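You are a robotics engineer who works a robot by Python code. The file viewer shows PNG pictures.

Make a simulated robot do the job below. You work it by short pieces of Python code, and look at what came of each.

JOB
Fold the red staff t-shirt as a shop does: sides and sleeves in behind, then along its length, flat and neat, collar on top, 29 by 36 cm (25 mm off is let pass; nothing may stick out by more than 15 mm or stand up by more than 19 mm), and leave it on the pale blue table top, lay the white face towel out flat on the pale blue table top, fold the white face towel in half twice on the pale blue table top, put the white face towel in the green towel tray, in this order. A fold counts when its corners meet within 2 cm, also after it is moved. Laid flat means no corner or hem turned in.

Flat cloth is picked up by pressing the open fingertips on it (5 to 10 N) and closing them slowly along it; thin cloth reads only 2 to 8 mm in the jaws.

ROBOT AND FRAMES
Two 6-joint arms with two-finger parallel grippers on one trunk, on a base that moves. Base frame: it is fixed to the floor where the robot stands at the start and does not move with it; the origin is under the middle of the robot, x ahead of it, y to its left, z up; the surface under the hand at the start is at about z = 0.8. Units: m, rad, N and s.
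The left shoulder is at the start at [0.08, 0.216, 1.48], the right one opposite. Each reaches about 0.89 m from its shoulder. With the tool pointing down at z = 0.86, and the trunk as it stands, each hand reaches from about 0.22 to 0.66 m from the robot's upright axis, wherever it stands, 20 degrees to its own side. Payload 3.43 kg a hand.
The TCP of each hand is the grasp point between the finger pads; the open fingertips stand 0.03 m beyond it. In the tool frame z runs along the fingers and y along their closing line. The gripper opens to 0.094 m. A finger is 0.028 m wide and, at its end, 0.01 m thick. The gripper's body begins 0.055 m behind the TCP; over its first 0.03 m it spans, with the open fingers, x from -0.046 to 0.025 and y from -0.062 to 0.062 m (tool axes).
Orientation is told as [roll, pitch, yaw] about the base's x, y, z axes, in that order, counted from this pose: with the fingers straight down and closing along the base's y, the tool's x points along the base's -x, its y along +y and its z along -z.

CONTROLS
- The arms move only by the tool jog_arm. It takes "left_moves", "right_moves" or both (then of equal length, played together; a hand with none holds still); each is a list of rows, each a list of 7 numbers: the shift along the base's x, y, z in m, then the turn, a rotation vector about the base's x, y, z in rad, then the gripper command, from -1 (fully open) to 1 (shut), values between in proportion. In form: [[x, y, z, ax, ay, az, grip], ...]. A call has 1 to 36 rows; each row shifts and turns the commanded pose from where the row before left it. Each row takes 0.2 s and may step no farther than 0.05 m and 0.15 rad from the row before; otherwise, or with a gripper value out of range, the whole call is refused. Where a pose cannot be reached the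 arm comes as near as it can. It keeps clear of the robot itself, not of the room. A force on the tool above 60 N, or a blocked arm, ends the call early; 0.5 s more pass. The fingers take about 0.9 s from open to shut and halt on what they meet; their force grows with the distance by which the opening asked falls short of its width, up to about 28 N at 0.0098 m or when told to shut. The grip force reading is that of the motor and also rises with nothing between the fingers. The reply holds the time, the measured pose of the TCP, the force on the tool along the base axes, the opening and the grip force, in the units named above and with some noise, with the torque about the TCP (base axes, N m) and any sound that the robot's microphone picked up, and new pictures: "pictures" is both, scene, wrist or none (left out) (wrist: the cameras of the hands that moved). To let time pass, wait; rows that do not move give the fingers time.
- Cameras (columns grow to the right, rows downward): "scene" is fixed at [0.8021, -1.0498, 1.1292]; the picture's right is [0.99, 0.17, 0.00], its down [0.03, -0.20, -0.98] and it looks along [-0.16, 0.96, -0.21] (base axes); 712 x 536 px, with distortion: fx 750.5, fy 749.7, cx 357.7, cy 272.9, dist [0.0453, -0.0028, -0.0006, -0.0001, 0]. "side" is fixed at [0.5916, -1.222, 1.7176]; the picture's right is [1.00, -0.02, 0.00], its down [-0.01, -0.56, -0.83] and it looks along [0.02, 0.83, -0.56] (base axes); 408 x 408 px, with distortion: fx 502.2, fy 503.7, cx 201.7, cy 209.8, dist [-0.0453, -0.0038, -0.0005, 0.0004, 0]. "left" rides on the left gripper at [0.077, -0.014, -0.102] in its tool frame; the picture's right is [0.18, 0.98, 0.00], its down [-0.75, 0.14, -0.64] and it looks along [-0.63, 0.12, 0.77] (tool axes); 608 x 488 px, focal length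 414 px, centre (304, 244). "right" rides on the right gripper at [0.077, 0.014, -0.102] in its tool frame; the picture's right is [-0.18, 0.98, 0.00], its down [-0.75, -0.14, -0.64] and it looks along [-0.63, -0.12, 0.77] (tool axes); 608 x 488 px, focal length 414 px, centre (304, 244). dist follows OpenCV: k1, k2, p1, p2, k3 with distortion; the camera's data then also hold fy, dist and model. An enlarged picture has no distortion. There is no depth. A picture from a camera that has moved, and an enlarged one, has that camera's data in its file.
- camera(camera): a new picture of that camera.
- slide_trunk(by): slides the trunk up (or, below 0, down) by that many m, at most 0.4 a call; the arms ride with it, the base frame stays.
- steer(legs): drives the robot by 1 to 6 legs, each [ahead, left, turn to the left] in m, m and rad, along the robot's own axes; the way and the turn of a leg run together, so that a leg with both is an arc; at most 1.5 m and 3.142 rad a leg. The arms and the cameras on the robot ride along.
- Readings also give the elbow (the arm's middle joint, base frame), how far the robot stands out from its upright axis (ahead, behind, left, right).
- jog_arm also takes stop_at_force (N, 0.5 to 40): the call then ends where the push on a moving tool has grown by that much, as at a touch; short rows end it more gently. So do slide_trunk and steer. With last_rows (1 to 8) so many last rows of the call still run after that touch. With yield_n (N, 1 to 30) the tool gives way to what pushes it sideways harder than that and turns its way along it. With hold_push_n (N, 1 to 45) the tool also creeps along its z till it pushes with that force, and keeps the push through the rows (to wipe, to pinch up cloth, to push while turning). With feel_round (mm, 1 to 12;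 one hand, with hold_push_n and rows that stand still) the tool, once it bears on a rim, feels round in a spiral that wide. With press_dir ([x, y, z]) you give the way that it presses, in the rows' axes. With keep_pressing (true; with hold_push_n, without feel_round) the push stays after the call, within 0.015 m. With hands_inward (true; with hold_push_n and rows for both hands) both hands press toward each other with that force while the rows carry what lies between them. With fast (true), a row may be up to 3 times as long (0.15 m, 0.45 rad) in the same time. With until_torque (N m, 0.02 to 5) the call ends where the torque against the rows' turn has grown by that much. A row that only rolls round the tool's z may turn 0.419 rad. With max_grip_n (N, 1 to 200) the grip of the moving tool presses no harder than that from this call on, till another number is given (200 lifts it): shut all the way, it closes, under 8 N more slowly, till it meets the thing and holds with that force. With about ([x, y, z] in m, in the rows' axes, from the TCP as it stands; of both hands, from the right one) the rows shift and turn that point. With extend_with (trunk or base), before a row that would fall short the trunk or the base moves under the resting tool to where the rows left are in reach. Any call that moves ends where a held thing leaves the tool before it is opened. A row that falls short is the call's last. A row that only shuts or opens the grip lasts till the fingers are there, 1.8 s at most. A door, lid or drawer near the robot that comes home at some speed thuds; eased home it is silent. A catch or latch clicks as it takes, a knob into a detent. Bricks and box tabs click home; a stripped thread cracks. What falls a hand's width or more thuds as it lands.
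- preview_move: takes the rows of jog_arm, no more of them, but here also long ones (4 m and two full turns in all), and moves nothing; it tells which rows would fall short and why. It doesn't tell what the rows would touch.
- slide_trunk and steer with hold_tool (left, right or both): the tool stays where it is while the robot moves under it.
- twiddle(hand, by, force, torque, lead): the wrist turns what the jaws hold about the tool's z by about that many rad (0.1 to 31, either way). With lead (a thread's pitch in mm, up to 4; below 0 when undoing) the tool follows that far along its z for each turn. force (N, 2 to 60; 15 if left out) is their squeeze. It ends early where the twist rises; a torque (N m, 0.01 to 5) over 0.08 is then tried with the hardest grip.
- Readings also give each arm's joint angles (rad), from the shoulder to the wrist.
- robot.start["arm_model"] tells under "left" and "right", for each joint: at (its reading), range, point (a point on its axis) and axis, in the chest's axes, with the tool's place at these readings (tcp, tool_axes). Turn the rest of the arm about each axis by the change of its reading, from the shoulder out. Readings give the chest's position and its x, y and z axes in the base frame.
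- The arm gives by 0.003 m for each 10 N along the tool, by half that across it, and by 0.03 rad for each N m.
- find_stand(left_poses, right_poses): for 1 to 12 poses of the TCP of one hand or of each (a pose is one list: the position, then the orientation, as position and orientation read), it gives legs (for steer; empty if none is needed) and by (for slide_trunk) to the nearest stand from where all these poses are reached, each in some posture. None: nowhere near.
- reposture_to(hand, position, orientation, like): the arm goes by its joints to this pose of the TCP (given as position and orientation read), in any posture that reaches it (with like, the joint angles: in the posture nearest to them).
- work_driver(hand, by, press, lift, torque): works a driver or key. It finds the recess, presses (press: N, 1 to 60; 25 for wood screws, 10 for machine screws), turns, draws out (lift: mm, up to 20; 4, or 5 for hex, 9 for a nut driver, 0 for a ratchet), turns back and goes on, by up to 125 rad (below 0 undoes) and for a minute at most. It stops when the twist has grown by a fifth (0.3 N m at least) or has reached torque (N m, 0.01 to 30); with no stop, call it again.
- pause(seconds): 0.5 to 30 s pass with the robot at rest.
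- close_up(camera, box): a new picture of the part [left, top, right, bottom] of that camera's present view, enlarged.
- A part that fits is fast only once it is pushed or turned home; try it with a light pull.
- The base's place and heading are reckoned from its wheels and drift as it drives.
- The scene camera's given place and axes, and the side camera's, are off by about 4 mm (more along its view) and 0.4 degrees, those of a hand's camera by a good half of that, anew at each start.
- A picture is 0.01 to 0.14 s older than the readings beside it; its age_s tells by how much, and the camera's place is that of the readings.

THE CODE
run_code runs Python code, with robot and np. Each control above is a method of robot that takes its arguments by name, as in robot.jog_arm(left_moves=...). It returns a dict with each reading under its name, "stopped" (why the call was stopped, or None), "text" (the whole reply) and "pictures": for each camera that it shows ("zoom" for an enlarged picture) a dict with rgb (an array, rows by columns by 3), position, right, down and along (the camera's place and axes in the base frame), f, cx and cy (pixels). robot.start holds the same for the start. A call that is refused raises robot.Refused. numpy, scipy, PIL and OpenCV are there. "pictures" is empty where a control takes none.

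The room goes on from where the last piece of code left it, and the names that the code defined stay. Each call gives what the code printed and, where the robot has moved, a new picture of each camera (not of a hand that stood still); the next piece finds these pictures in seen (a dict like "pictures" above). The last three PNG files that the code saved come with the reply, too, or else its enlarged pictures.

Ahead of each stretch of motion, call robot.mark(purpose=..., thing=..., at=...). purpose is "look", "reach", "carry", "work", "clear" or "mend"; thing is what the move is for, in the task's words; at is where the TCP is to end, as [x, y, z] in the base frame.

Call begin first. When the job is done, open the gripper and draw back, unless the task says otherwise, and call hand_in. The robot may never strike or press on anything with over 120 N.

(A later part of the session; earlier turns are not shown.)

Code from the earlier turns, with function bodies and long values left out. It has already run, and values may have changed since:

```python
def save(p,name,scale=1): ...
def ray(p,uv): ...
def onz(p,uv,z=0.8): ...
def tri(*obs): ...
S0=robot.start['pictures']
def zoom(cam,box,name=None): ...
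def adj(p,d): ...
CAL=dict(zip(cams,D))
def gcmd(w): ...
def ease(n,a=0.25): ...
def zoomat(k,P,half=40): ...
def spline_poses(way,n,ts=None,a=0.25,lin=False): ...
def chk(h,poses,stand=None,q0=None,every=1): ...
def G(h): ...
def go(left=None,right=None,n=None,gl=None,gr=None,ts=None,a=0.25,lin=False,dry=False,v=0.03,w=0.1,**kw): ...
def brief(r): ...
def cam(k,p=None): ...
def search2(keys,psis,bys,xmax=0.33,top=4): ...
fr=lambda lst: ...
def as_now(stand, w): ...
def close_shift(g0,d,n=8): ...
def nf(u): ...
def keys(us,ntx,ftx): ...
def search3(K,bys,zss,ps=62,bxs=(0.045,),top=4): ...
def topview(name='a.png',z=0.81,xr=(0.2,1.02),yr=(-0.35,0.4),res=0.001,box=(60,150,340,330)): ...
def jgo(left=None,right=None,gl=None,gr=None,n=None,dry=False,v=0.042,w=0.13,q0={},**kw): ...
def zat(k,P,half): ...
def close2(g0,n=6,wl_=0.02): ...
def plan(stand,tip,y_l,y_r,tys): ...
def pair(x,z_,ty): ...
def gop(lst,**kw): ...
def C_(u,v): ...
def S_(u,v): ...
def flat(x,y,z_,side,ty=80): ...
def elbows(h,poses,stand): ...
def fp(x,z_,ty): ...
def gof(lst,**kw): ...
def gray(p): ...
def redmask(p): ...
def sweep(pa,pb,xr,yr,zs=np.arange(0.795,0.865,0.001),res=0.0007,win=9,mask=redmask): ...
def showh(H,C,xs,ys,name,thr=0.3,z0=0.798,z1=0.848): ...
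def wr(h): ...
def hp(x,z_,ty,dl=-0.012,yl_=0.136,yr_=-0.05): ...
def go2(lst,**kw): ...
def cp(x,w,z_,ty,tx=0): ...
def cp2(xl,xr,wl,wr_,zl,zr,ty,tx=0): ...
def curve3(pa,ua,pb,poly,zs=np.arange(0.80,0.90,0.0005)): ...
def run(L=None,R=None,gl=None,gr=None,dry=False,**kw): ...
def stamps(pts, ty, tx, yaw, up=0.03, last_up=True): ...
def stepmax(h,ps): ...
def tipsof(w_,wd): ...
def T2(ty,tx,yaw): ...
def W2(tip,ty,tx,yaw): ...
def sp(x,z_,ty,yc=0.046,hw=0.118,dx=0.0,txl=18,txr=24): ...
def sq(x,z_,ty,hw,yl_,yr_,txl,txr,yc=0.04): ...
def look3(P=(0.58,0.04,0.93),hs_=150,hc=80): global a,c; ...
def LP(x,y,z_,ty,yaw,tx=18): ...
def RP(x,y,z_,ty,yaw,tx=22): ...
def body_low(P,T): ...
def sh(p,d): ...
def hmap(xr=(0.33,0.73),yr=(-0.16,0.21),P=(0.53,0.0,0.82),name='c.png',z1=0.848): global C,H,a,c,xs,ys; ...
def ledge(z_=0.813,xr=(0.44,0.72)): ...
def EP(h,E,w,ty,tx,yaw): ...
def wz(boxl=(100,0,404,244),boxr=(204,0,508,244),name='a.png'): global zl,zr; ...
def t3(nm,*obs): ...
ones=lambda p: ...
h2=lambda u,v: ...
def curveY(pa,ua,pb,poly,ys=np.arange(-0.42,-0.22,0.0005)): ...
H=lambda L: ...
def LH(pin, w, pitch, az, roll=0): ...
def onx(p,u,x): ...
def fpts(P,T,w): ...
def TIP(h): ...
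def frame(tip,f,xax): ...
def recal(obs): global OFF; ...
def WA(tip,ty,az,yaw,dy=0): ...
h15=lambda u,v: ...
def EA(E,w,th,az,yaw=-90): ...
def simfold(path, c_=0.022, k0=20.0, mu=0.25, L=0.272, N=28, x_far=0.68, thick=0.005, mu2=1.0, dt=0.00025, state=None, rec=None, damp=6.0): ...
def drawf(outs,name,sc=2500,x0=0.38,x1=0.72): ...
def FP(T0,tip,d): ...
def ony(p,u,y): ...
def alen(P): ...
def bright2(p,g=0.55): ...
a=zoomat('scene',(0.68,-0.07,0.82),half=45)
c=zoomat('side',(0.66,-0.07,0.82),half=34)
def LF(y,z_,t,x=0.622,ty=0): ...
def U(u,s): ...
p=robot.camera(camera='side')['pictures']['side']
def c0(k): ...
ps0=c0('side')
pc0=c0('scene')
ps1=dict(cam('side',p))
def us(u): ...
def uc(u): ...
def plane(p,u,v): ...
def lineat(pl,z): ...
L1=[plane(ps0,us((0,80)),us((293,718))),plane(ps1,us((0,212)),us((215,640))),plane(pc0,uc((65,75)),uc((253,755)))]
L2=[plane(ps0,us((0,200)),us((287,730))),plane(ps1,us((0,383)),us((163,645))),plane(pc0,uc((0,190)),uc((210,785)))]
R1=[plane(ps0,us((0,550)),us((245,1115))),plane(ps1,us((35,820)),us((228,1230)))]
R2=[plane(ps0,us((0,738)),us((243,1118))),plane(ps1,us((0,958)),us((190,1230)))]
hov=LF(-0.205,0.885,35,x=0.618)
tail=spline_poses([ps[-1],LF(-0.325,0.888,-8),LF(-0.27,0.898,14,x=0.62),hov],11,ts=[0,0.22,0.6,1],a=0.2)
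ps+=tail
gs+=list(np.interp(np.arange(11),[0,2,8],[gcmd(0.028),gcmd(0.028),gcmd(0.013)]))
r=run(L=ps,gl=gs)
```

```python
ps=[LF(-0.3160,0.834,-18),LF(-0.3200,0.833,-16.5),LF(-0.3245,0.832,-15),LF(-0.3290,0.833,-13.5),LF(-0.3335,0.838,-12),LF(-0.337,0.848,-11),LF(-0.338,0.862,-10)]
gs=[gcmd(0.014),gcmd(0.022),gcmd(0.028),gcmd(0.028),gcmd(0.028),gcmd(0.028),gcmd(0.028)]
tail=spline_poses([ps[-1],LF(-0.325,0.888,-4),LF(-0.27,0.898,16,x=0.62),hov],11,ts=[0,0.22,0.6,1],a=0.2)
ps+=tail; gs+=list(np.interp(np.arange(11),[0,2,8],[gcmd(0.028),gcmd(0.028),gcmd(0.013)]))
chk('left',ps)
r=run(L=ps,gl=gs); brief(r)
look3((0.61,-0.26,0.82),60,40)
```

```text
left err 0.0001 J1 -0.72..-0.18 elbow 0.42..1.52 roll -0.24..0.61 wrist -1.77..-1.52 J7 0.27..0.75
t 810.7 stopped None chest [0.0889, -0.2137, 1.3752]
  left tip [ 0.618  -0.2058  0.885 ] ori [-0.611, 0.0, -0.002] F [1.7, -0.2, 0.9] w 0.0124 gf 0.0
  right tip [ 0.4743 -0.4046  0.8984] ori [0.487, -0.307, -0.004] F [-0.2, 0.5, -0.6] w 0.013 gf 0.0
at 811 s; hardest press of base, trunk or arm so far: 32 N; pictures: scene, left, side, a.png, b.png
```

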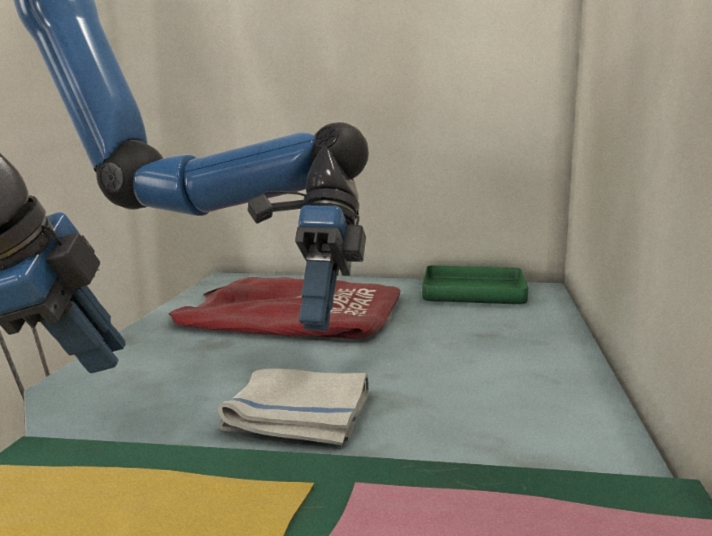

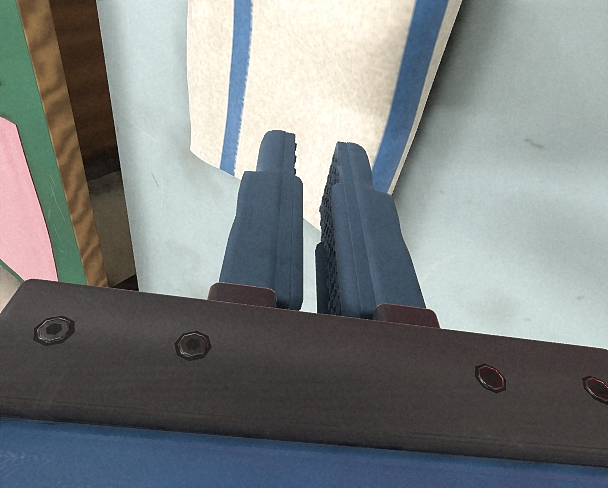

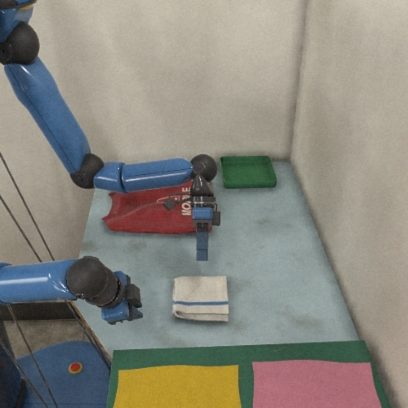

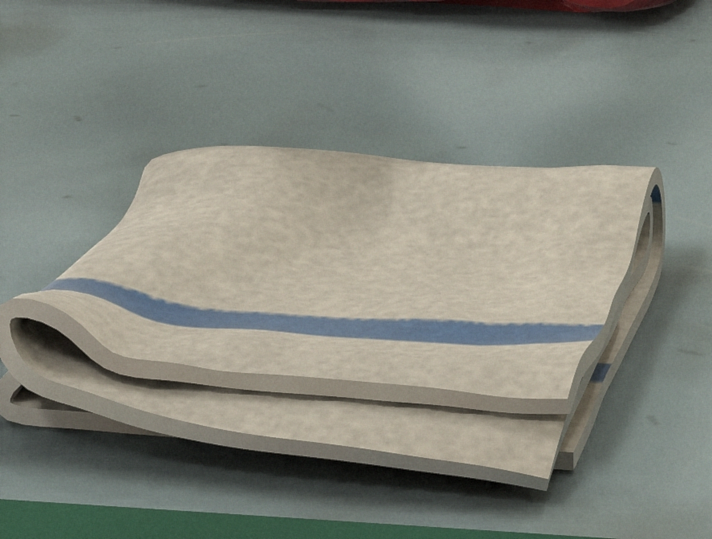

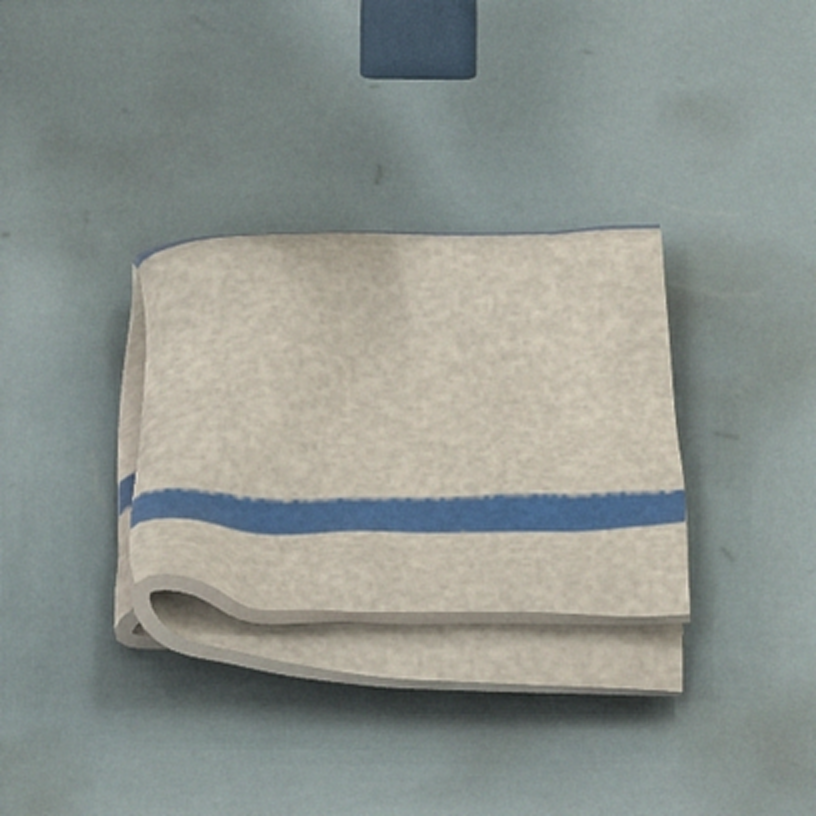

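```python
za=zoomat('scene',(0.665,-0.33,0.812),half=22); zc=zoomat('side',(0.665,-0.33,0.812),half=17)
save(za,'a.png',1.4); save(zc,'b.png',2.4)
pr=wr('right'); save(pr,'c.png')
t3('B',(a,(570,406)),(c,U((690,618),2)))
t3('C',(a,(548,483)),(c,U((682,691),2)))
print('A',onz(a,(575,470),0.800).round(4),onz(a,(575,470),0.802).round(4))
t3('top tube nose',(a,(3,335)),(c,U((140,605),2)))
t3('bottom tube',(a,(3,405)),(c,U((120,632),2)))
```

```text
B [ 0.6753 -0.3319  0.8209] [0.4 0.2]
C [ 0.6728 -0.3431  0.8077] [2.1 1. ]
A [ 0.6742 -0.3196  0.8   ] [ 0.6749 -0.3239  0.802 ]
top tube nose [ 0.5442 -0.3321  0.8288] [0.3 0.2]
bottom tube [ 0.5383 -0.3181  0.8053] [0.3 0.2]
at 811 s; hardest press of base, trunk or arm so far: 32 N; pictures: a.png, b.png, c.png
```

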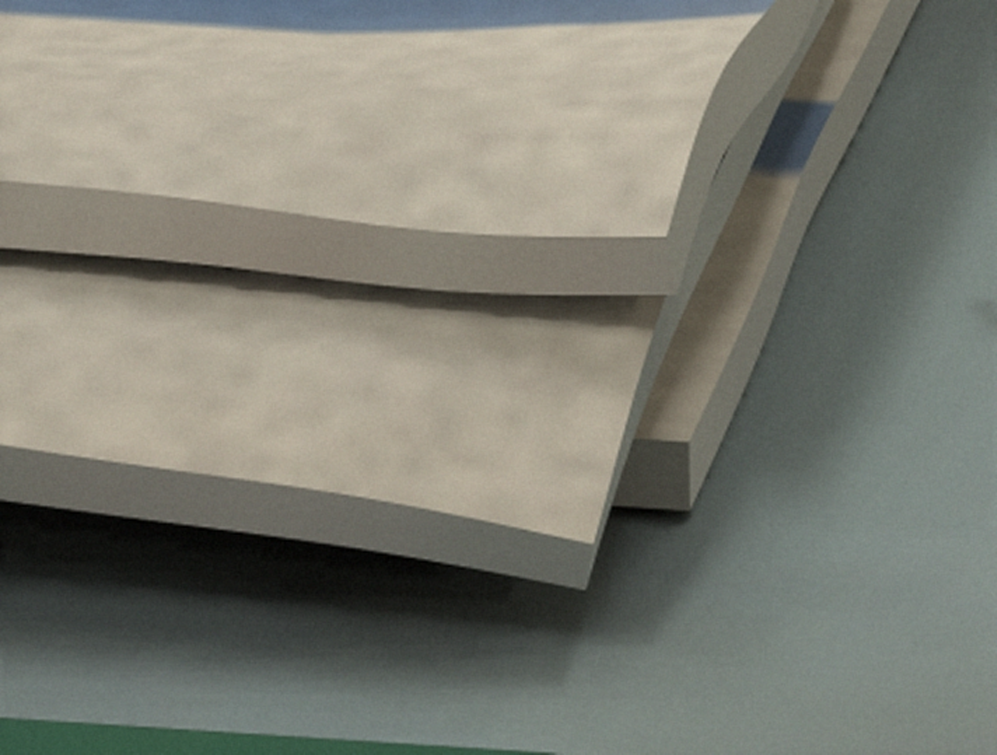

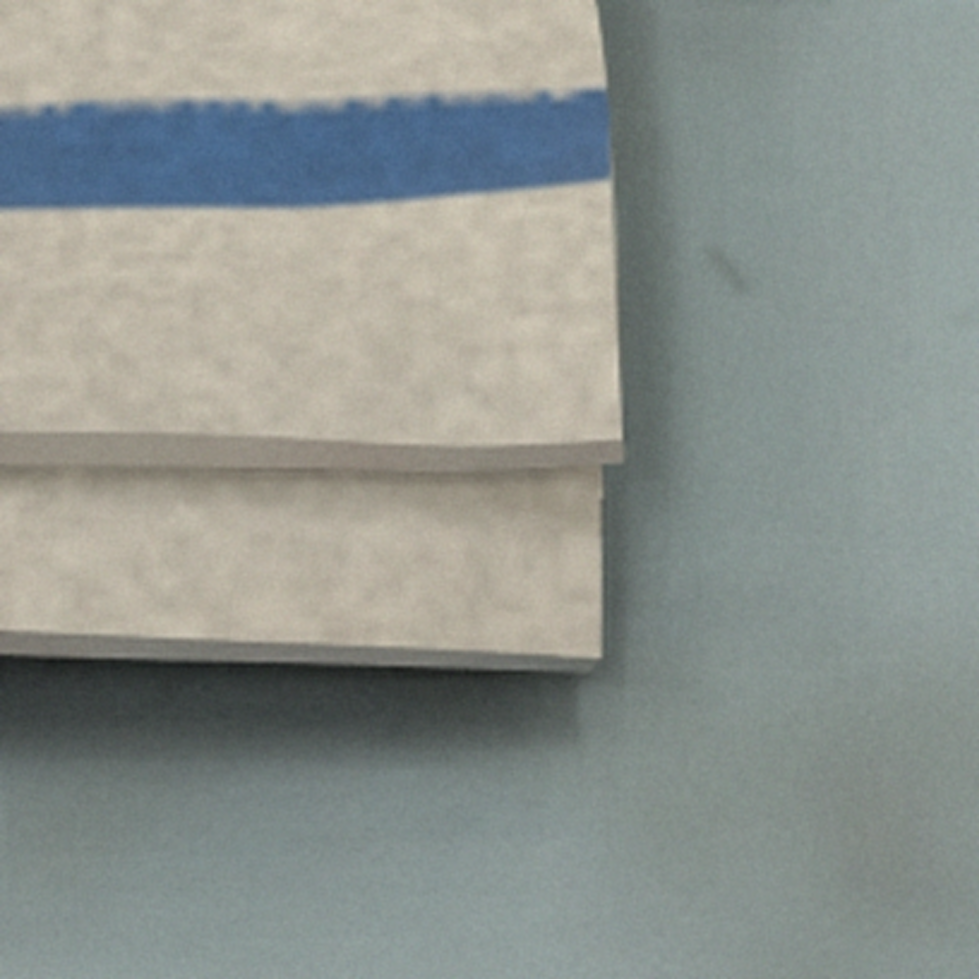

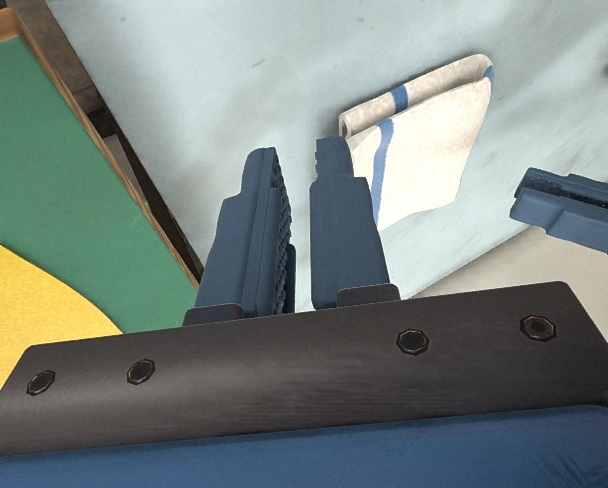

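```python
t3('B top',(za,U((667,236),1.4)),(zc,U((622,441),2.4)))
t3('C top',(za,U((595,542),1.4)),(zc,U((602,657),2.4)))
for z in (0.799,0.801,0.803): print('A bottom',z,onz(za,U((691,511),1.4),z).round(4))
pl=wr('left'); pr=wr('right')
zr=zoom('right',(320,40,530,240)); save(zr,'a.png',1.6)
save(pl,'b.png',1.5)
# nose silhouette from side cam and left cam
for u in [(250,236),(400,234),(650,229)]:
    print('side nose',[onz(c,U(u,2),z)[:2].round(4).tolist() for z in (0.825,0.830,0.835)])
for u in [(460,3),(430,85),(397,180)]:
    print('left nose',[onz(pl,u,z)[:2].round(4).tolist() for z in (0.812,0.818,0.824)])
for u in [(188,3),(187,80),(190,148)]:
    print('left hem',[onz(pl,u,z)[:2].round(4).tolist() for z in (0.810,0.815,0.822)])
print(pl['position'])
```

```text
B top [ 0.675  -0.333   0.8233] [1.9 0.8]
C top [ 0.6729 -0.3444  0.8094] [2.7 1.1]
A bottom 0.799 [ 0.6735 -0.3175  0.799 ]
A bottom 0.801 [ 0.6743 -0.3218  0.801 ]
A bottom 0.803 [ 0.675  -0.3261  0.803 ]
side nose [[0.5696, -0.198], [0.5697, -0.2036], [0.5699, -0.2092]]
side nose [[0.6087, -0.1981], [0.6086, -0.2037], [0.6085, -0.2093]]
side nose [[0.6738, -0.1977], [0.6734, -0.2033], [0.6729, -0.2089]]
left nose [[0.5618, -0.1948], [0.5611, -0.1931], [0.5605, -0.1915]]
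left nose [[0.594, -0.1945], [0.5924, -0.1928], [0.5907, -0.1912]]
left nose [[0.6426, -0.1931], [0.6394, -0.1915], [0.6362, -0.1899]]
left hem [[0.6002, -0.3474], [0.5987, -0.342], [0.5965, -0.3346]]
left hem [[0.645, -0.3479], [0.6423, -0.3425], [0.6385, -0.335]]
left hem [[0.6926, -0.3445], [0.6886, -0.3393], [0.6831, -0.3319]]
[ 0.542  -0.1425  1.002 ]
at 811 s; hardest press of base, trunk or arm so far: 32 N; pictures: a.png, b.png
```

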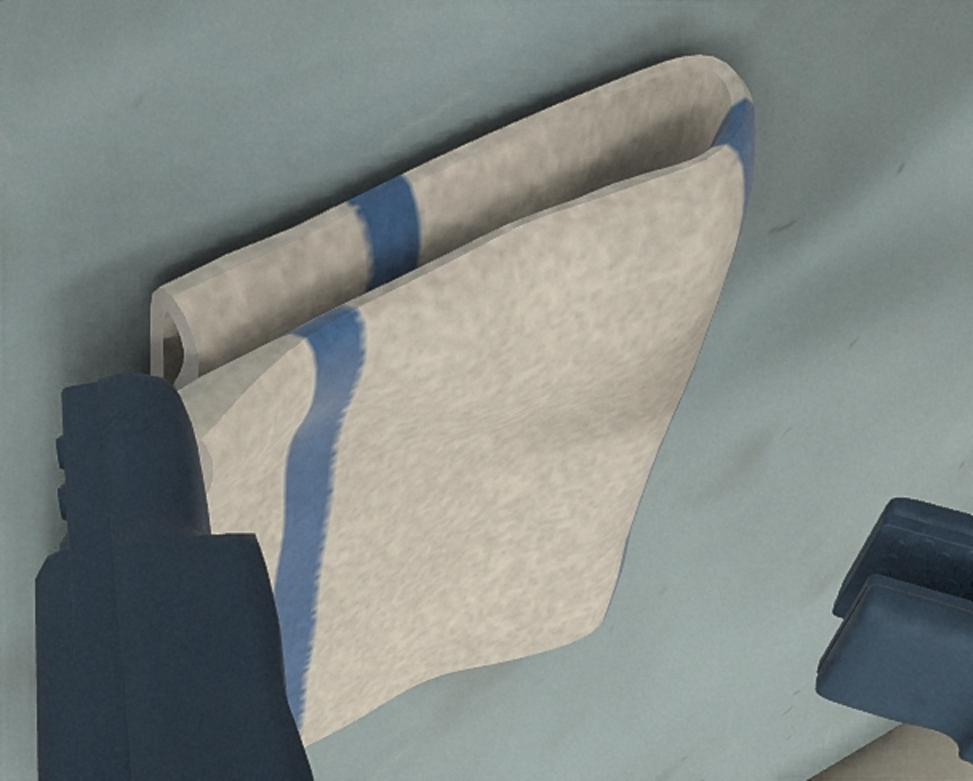

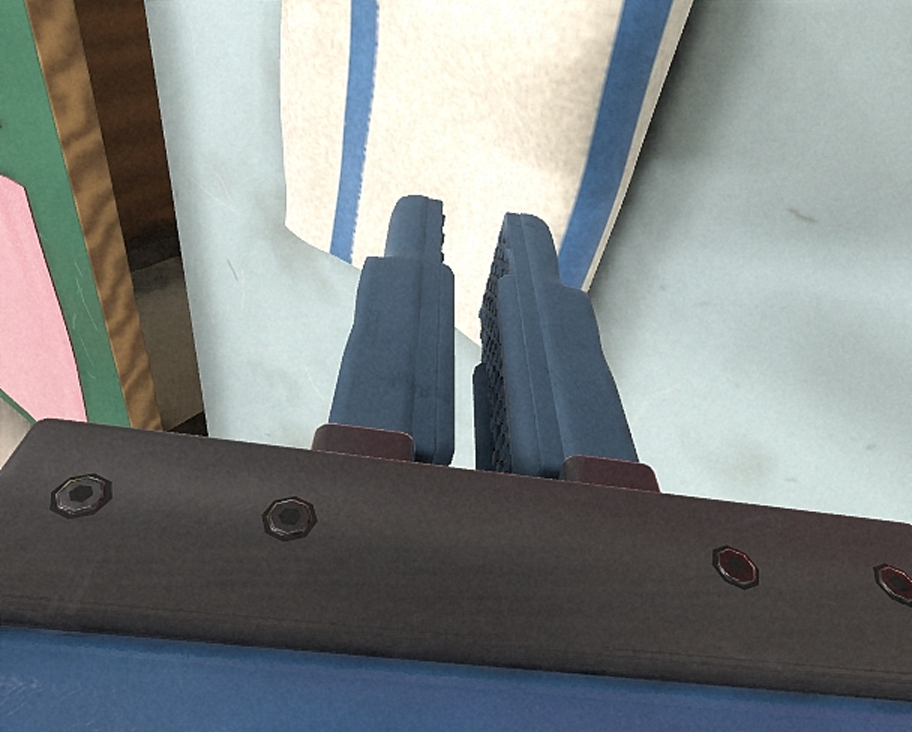

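```python
def RE(y,z,w,th,x=0.618): return EA((x,y,z),w,th,90,-90)
print(np.abs(RE(-0.35,0.805,0.065,24)[1]-W2((0,0,0),0,24,0)[1]).max())
Rp=RE(-0.351,0.8055,0.065,24); Lp=LF(-0.1825,0.8075,35,x=0.618)
print(Rp[0],body_low(*Rp))
robot.mark(purpose='work',thing='white face towel: line up the hems of the second fold',at=Rp[0].round(3).tolist())
kw=dict(left=[LF(-0.178,0.862,35,x=0.618),LF(-0.176,0.825,35,x=0.618),Lp],right=[RE(-0.385,0.86,0.065,25,x=0.575),RE(-0.358,0.825,0.065,24,x=0.616),Rp],ts=[0,0.5,0.8,1],gl=([0,0.5,1],[gcmd(0.013),gcmd(0.001),gcmd(0.001)]),gr=([0,0.5,1],[gcmd(0.013),gcmd(0.065),gcmd(0.065)]),n=12)
go(dry=True,**kw)
r=go(max_grip_n=200,**kw); brief(r)
look3((0.61,-0.28,0.82),60,40)
```

```text
9.031367722029954e-17
[ 0.618      -0.33351187  0.8461253 ] [ 0.664 -0.413  0.871]
left err 0.0001 J1 -0.17..-0.11 elbow 1.28..1.51 roll 0.61..0.61 wrist -1.68..-1.50 J7 0.09..0.26
right err 0.0001 J1 -0.01..0.33 elbow 1.43..2.18 roll 0.42..0.56 wrist -1.92..-1.67 J7 -0.20..0.08
n 12 every row is in reach
t 813.5 stopped None chest [0.0891, -0.2135, 1.3752]
  left tip [ 0.6179 -0.1823  0.8074] ori [-0.611, 0.002, 0.003] F [1.8, 1.6, 3.5] w 0.0 gf 21.2
  right tip [ 0.6183 -0.3207  0.8178] ori [0.422, 0.0, 0.005] F [1.6, 1.7, -1.3] w 0.0645 gf 0.0
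at 814 s; hardest press of base, trunk or arm so far: 32 N; pictures: scene, right, left, side, a.png, b.png
```

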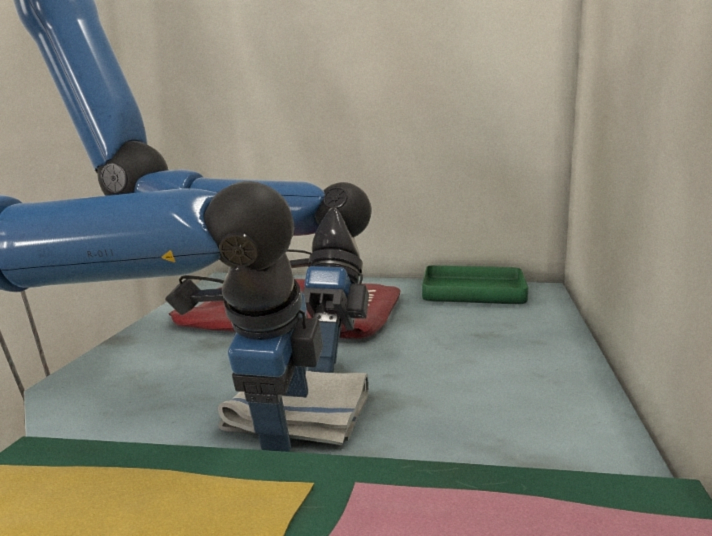

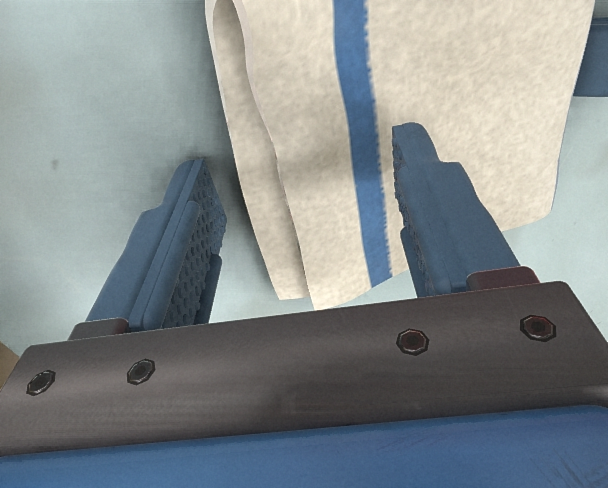

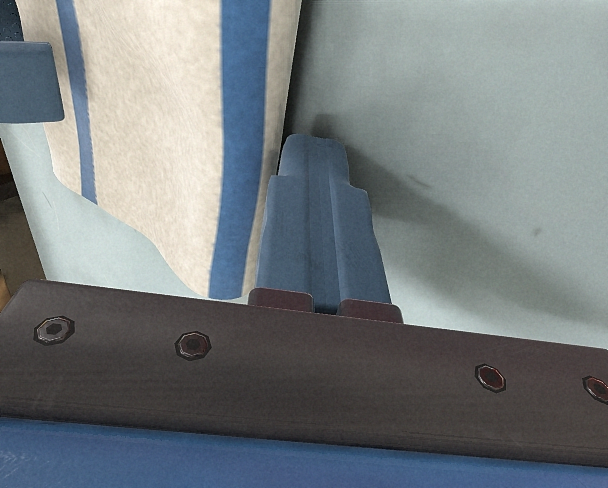

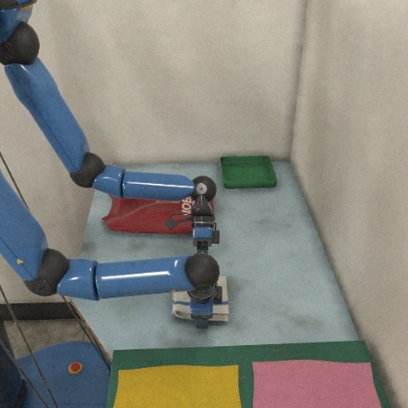

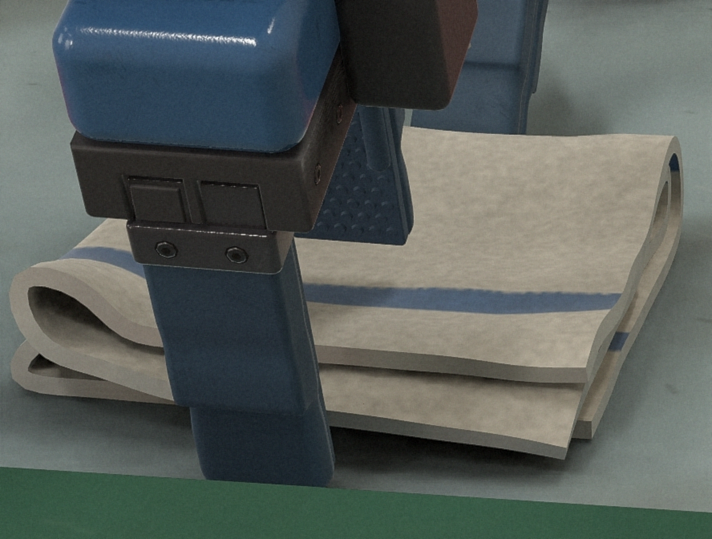

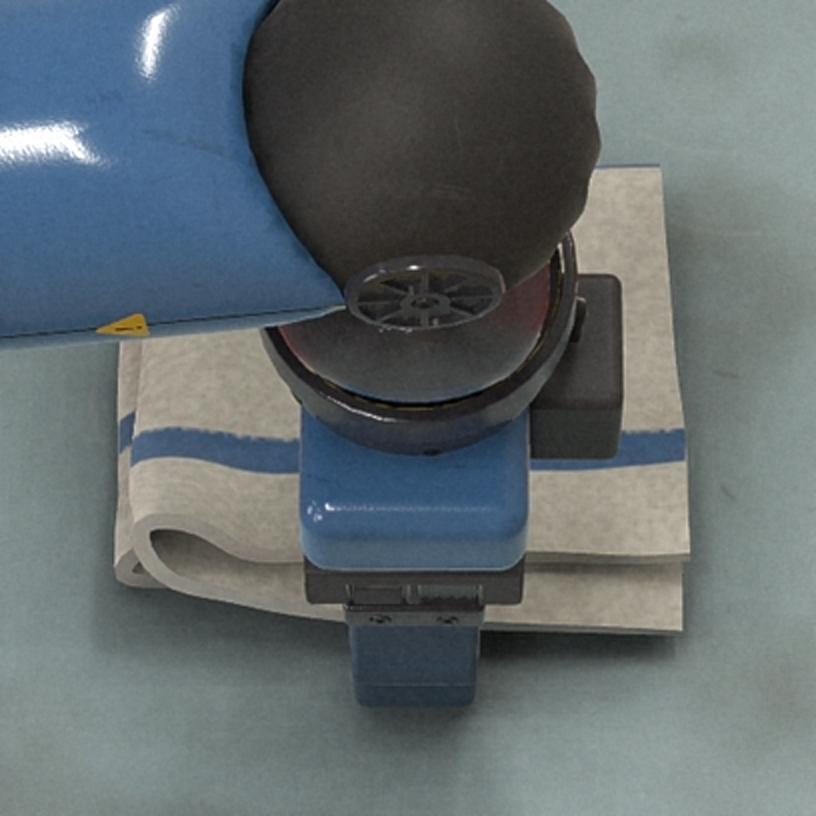

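```python
r=go(right=[RE(-0.341,0.8058,0.065,24),RE(-0.328,0.8075,0.065,24)],ts=[0,0.3,1],n=7); brief(r)
a0,c0_=a,c
look3((0.61,-0.28,0.82),60,40)
```

```text
t 815.1 stopped None chest [0.0891, -0.2135, 1.3752]
  left tip [ 0.6179 -0.1821  0.8075] ori [-0.611, 0.002, 0.003] F [1.7, 1.7, 3.4] w 0.0 gf 21.3
  right tip [ 0.6178 -0.2994  0.821 ] ori [0.415, 0.0, -0.005] F [1.2, -1.5, -0.3] w 0.0645 gf 0.1
at 815 s; hardest press of base, trunk or arm so far: 32 N; pictures: scene, right, side, a.png, b.png
```

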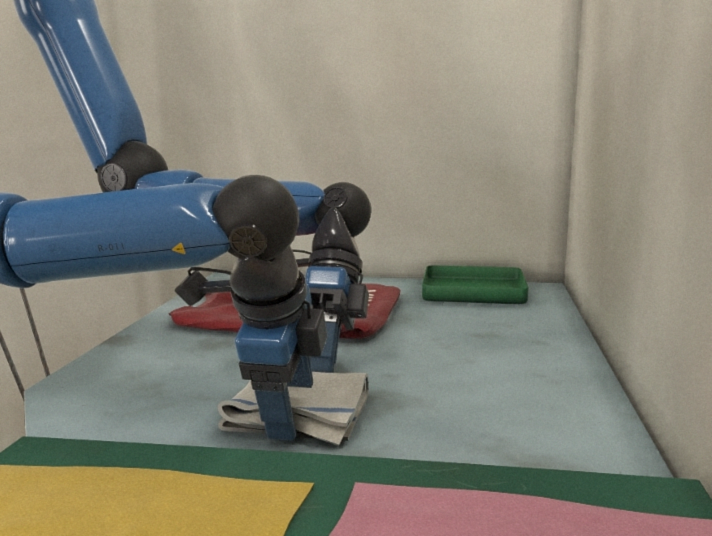

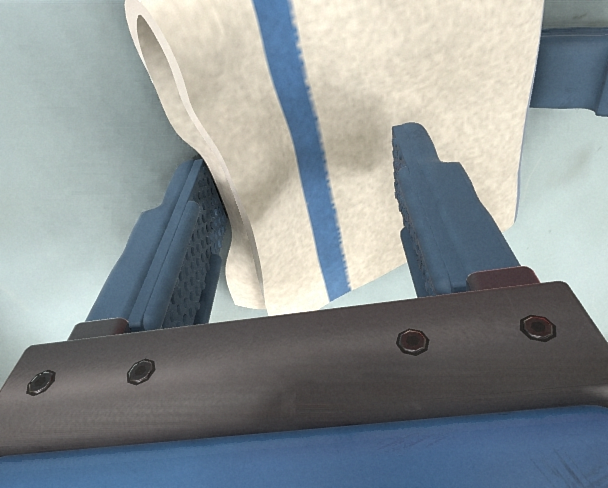

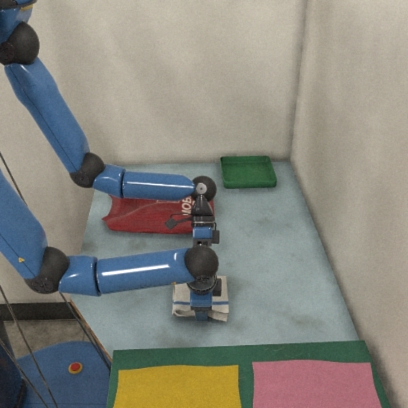

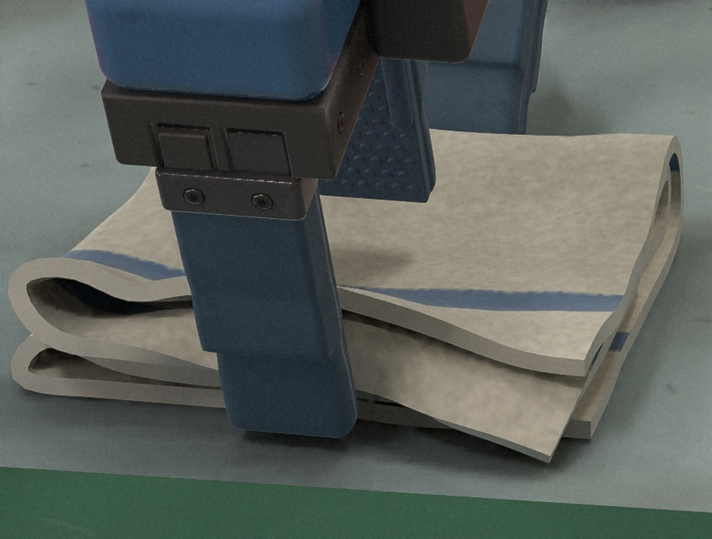

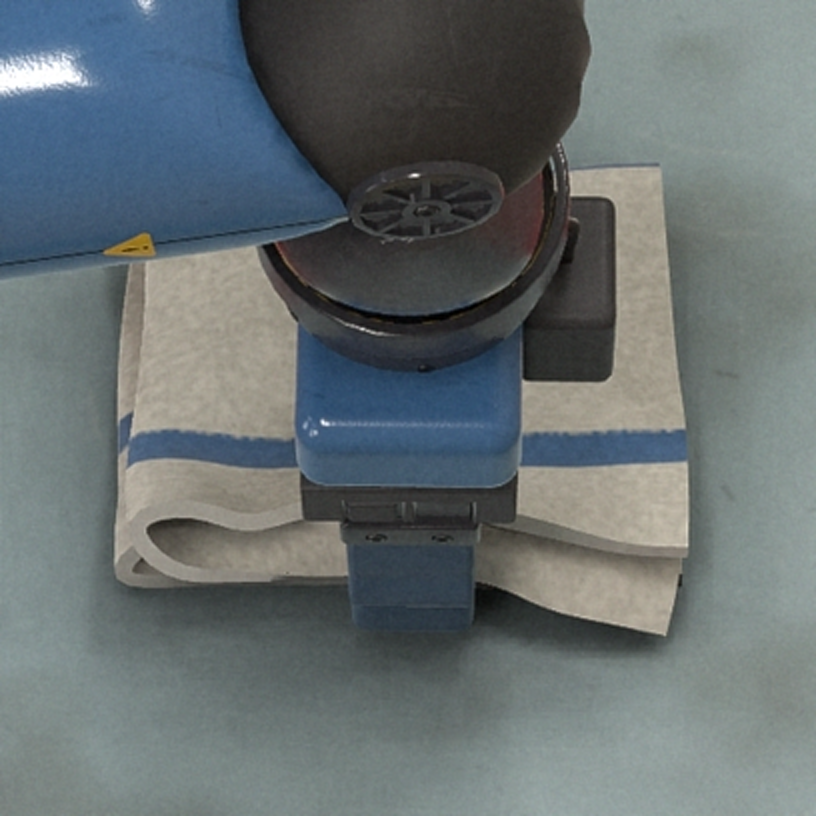

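```python
robot.mark(purpose='mend',thing='white face towel: re-lay the top half of the second fold 12 mm shorter',at=RE(-0.326,0.820,0.045,48)[0].round(3).tolist())
n=7; tt=ease(n,0.25)
ws=0.065+(0.045-0.065)*tt
ps=[RE(-0.328+0.002*t,0.8075+0.0125*min(1,t*1.15),w,24+24*t) for t,w in zip(tt,ws)]
chk('right',ps); print(body_low(*ps[-1]))
r=run(R=ps,gr=[gcmd(w) for w in ws]); brief(r)
look3((0.61,-0.28,0.82),60,40)
zr=zoom('right',(100,20,400,320)); save(zr,'c.png',1.5)
```

```text
right err 0.0000 J1 -0.05..0.14 elbow 1.28..1.43 roll 0.45..0.83 wrist -1.66..-1.65 J7 -0.10..0.10
[ 0.664 -0.416  0.848]
t 817.0 stopped None chest [0.0891, -0.2135, 1.3752]
  left tip [ 0.6179 -0.1821  0.8075] ori [-0.611, 0.002, 0.003] F [1.9, 1.4, 3.2] w 0.0 gf 21.4
  right tip [ 0.6186 -0.31    0.8371] ori [0.84, -0.002, 0.002] F [1.0, 1.6, -1.8] w 0.0467 gf 0.1
at 817 s; hardest press of base, trunk or arm so far: 32 N; pictures: scene, right, side, a.png, b.png, c.png
```

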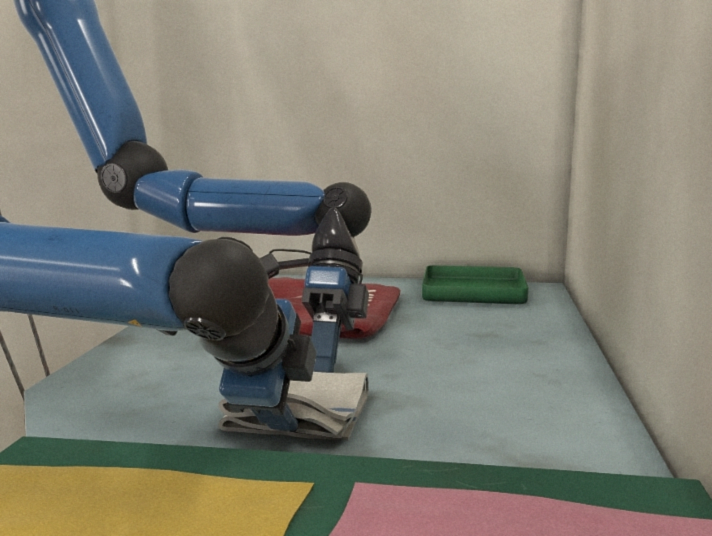

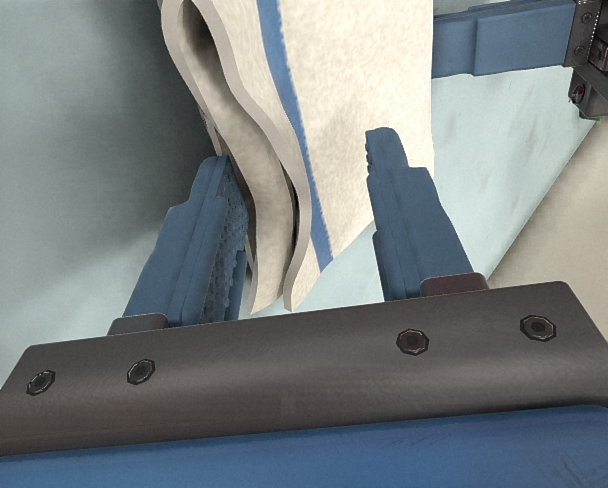

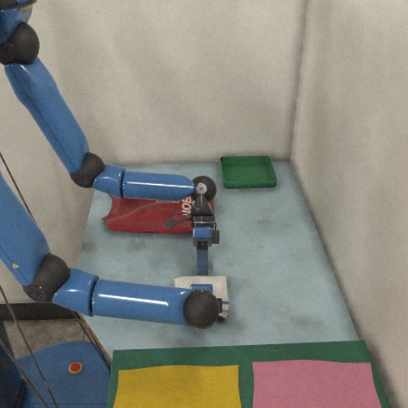

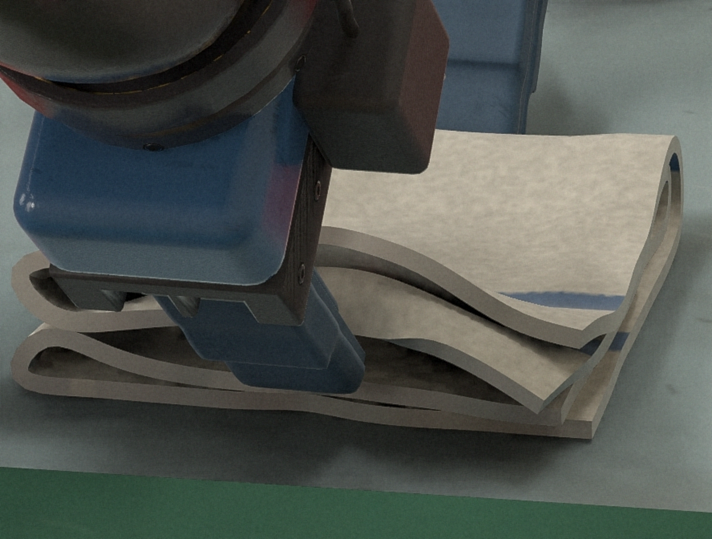

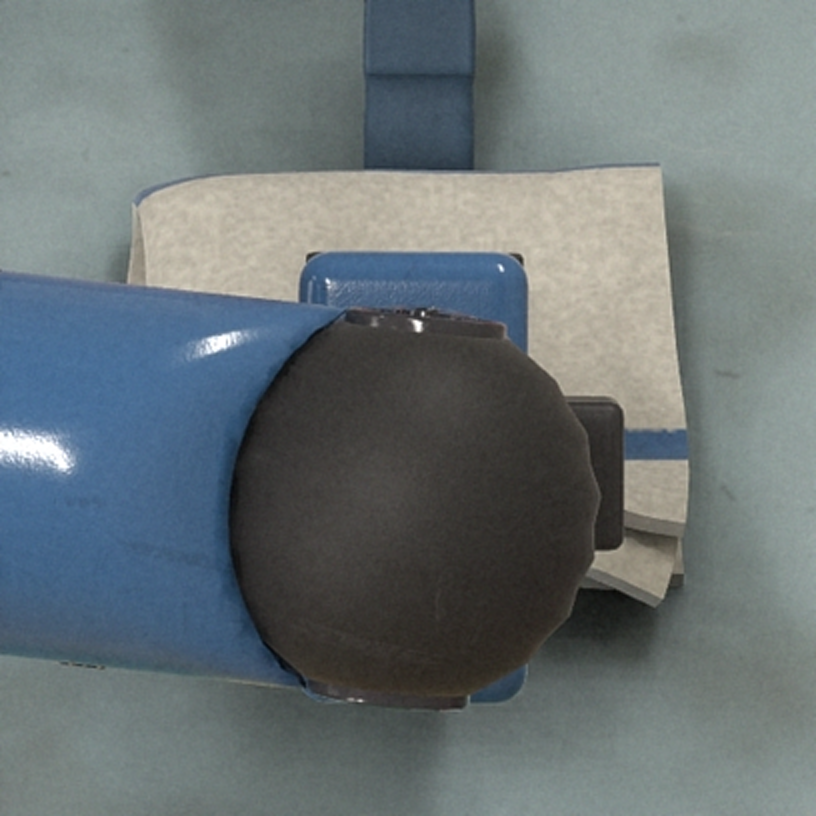

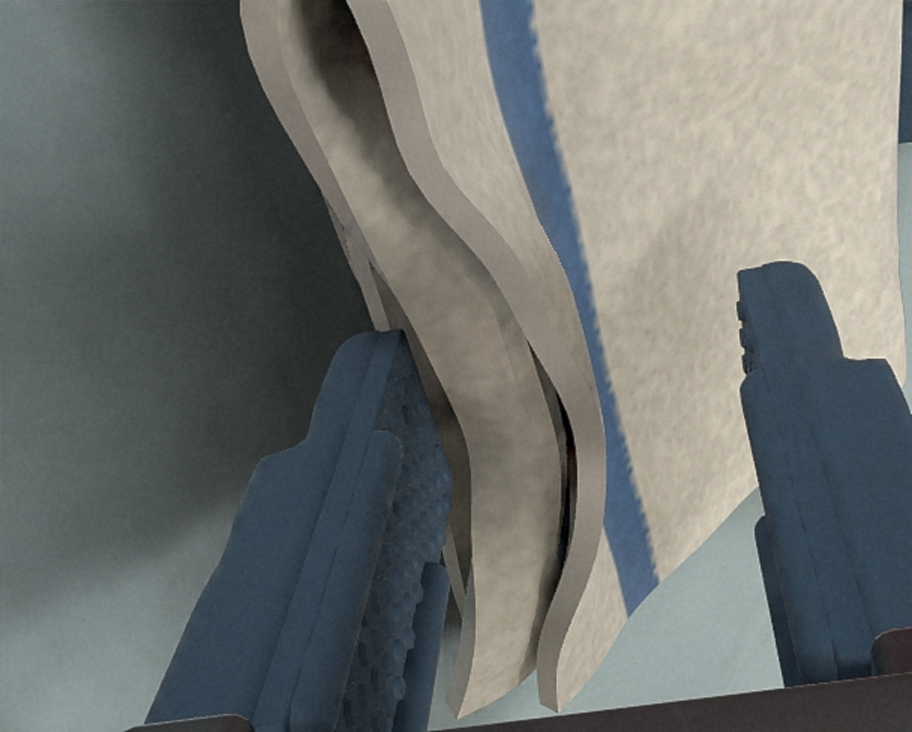

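```python
w=0.0467
r=go(right=[RE(-0.3355,0.8285,w,46)],n=5); brief(r)
look3((0.61,-0.28,0.82),60,40)
zr=zoom('right',(100,20,400,320)); save(zr,'c.png',1.5)
```

```text
t 818.5 stopped None chest [0.089, -0.2135, 1.3752]
  left tip [ 0.6178 -0.1822  0.8075] ori [-0.611, 0.002, 0.003] F [1.7, 1.7, 3.4] w 0.0 gf 21.3
  right tip [ 0.618  -0.3197  0.845 ] ori [0.803, -0.003, 0.002] F [2.4, 1.5, -3.3] w 0.0467 gf 0.0
at 818 s; hardest press of base, trunk or arm so far: 32 N; pictures: scene, right, side, a.png, b.png, c.png
```

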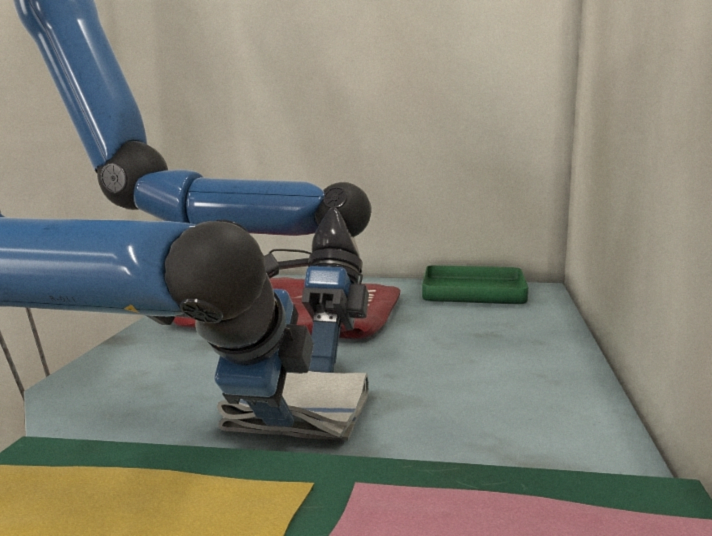

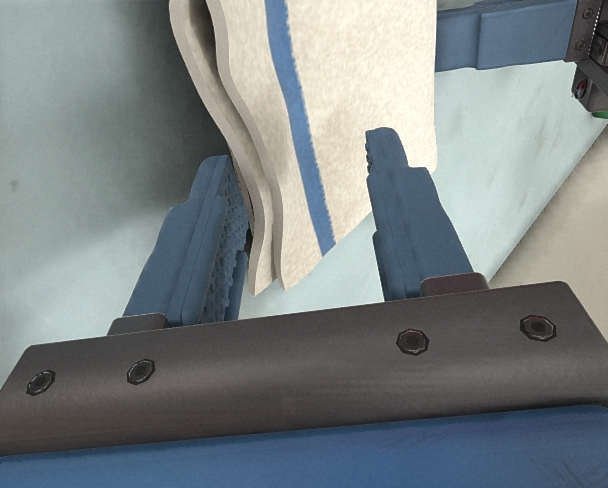

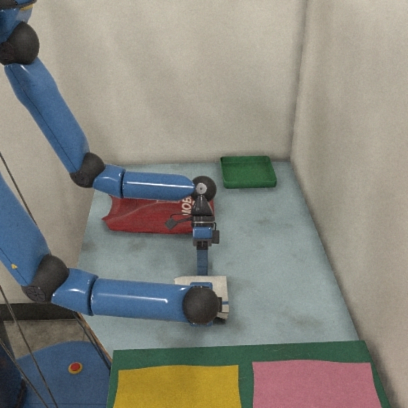

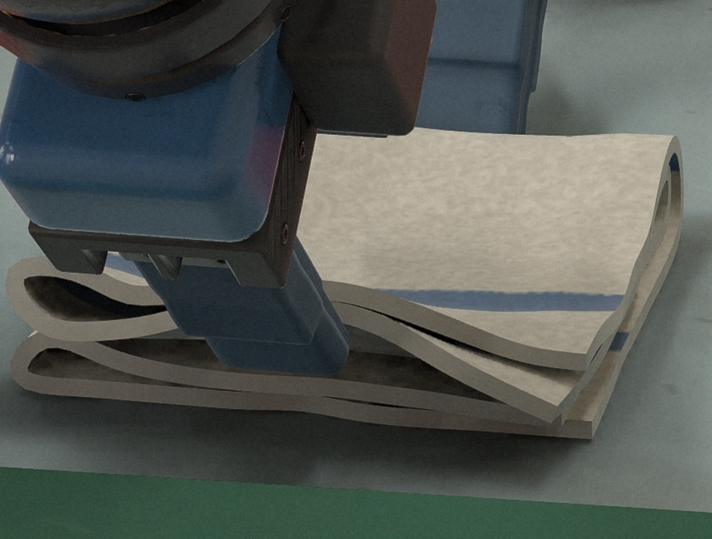

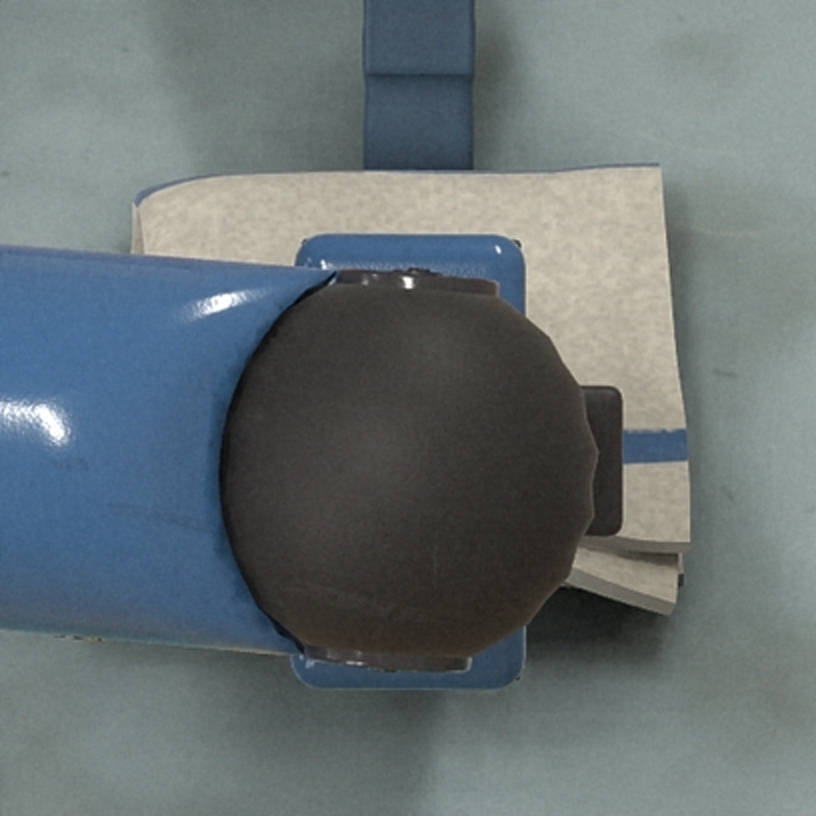

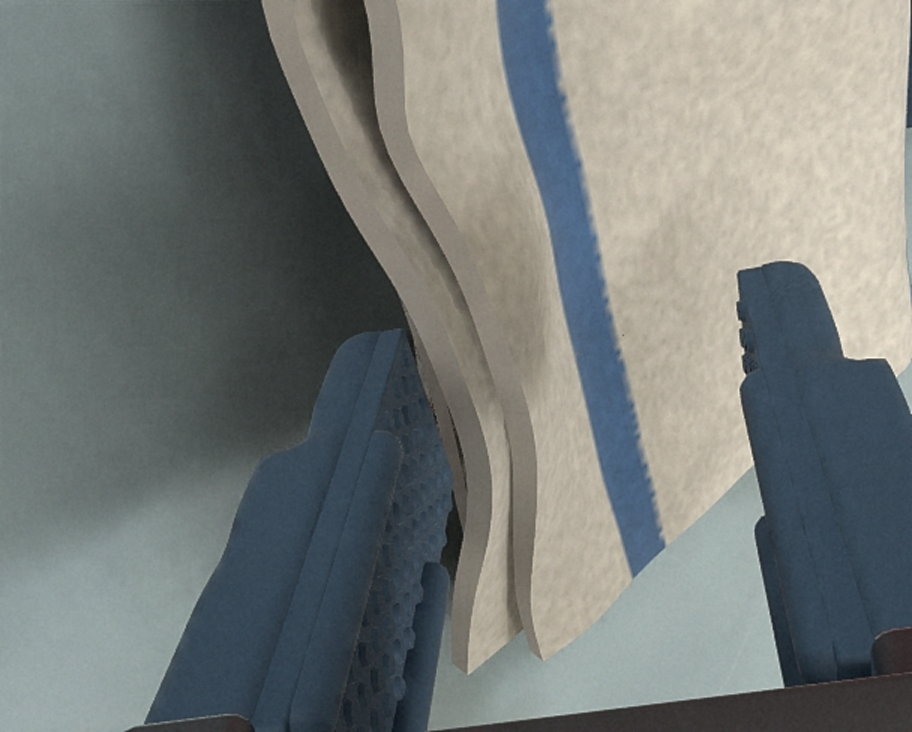

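```python
w=0.05
r=go(right=[RE(-0.3445,0.820,w,39,x=0.616),RE(-0.349,0.810,w,31,x=0.613),RE(-0.3465,0.8046,w,26,x=0.612)],ts=[0,0.35,0.7,1],gr=gcmd(w),n=7); brief(r)
look3((0.61,-0.28,0.82),60,40)
zr=zoom('right',(100,20,400,320)); save(zr,'c.png',1.5)
```

```text
t 820.4 stopped None chest [0.0891, -0.2135, 1.3752]
  left tip [ 0.6179 -0.1821  0.8075] ori [-0.611, 0.002, 0.003] F [1.9, 1.6, 3.2] w 0.0 gf 21.8
  right tip [ 0.6116 -0.3238  0.8159] ori [0.456, 0.002, 0.0] F [0.8, 1.8, -2.1] w 0.0497 gf 0.0
at 820 s; hardest press of base, trunk or arm so far: 32 N; pictures: scene, right, side, a.png, b.png, c.png
```

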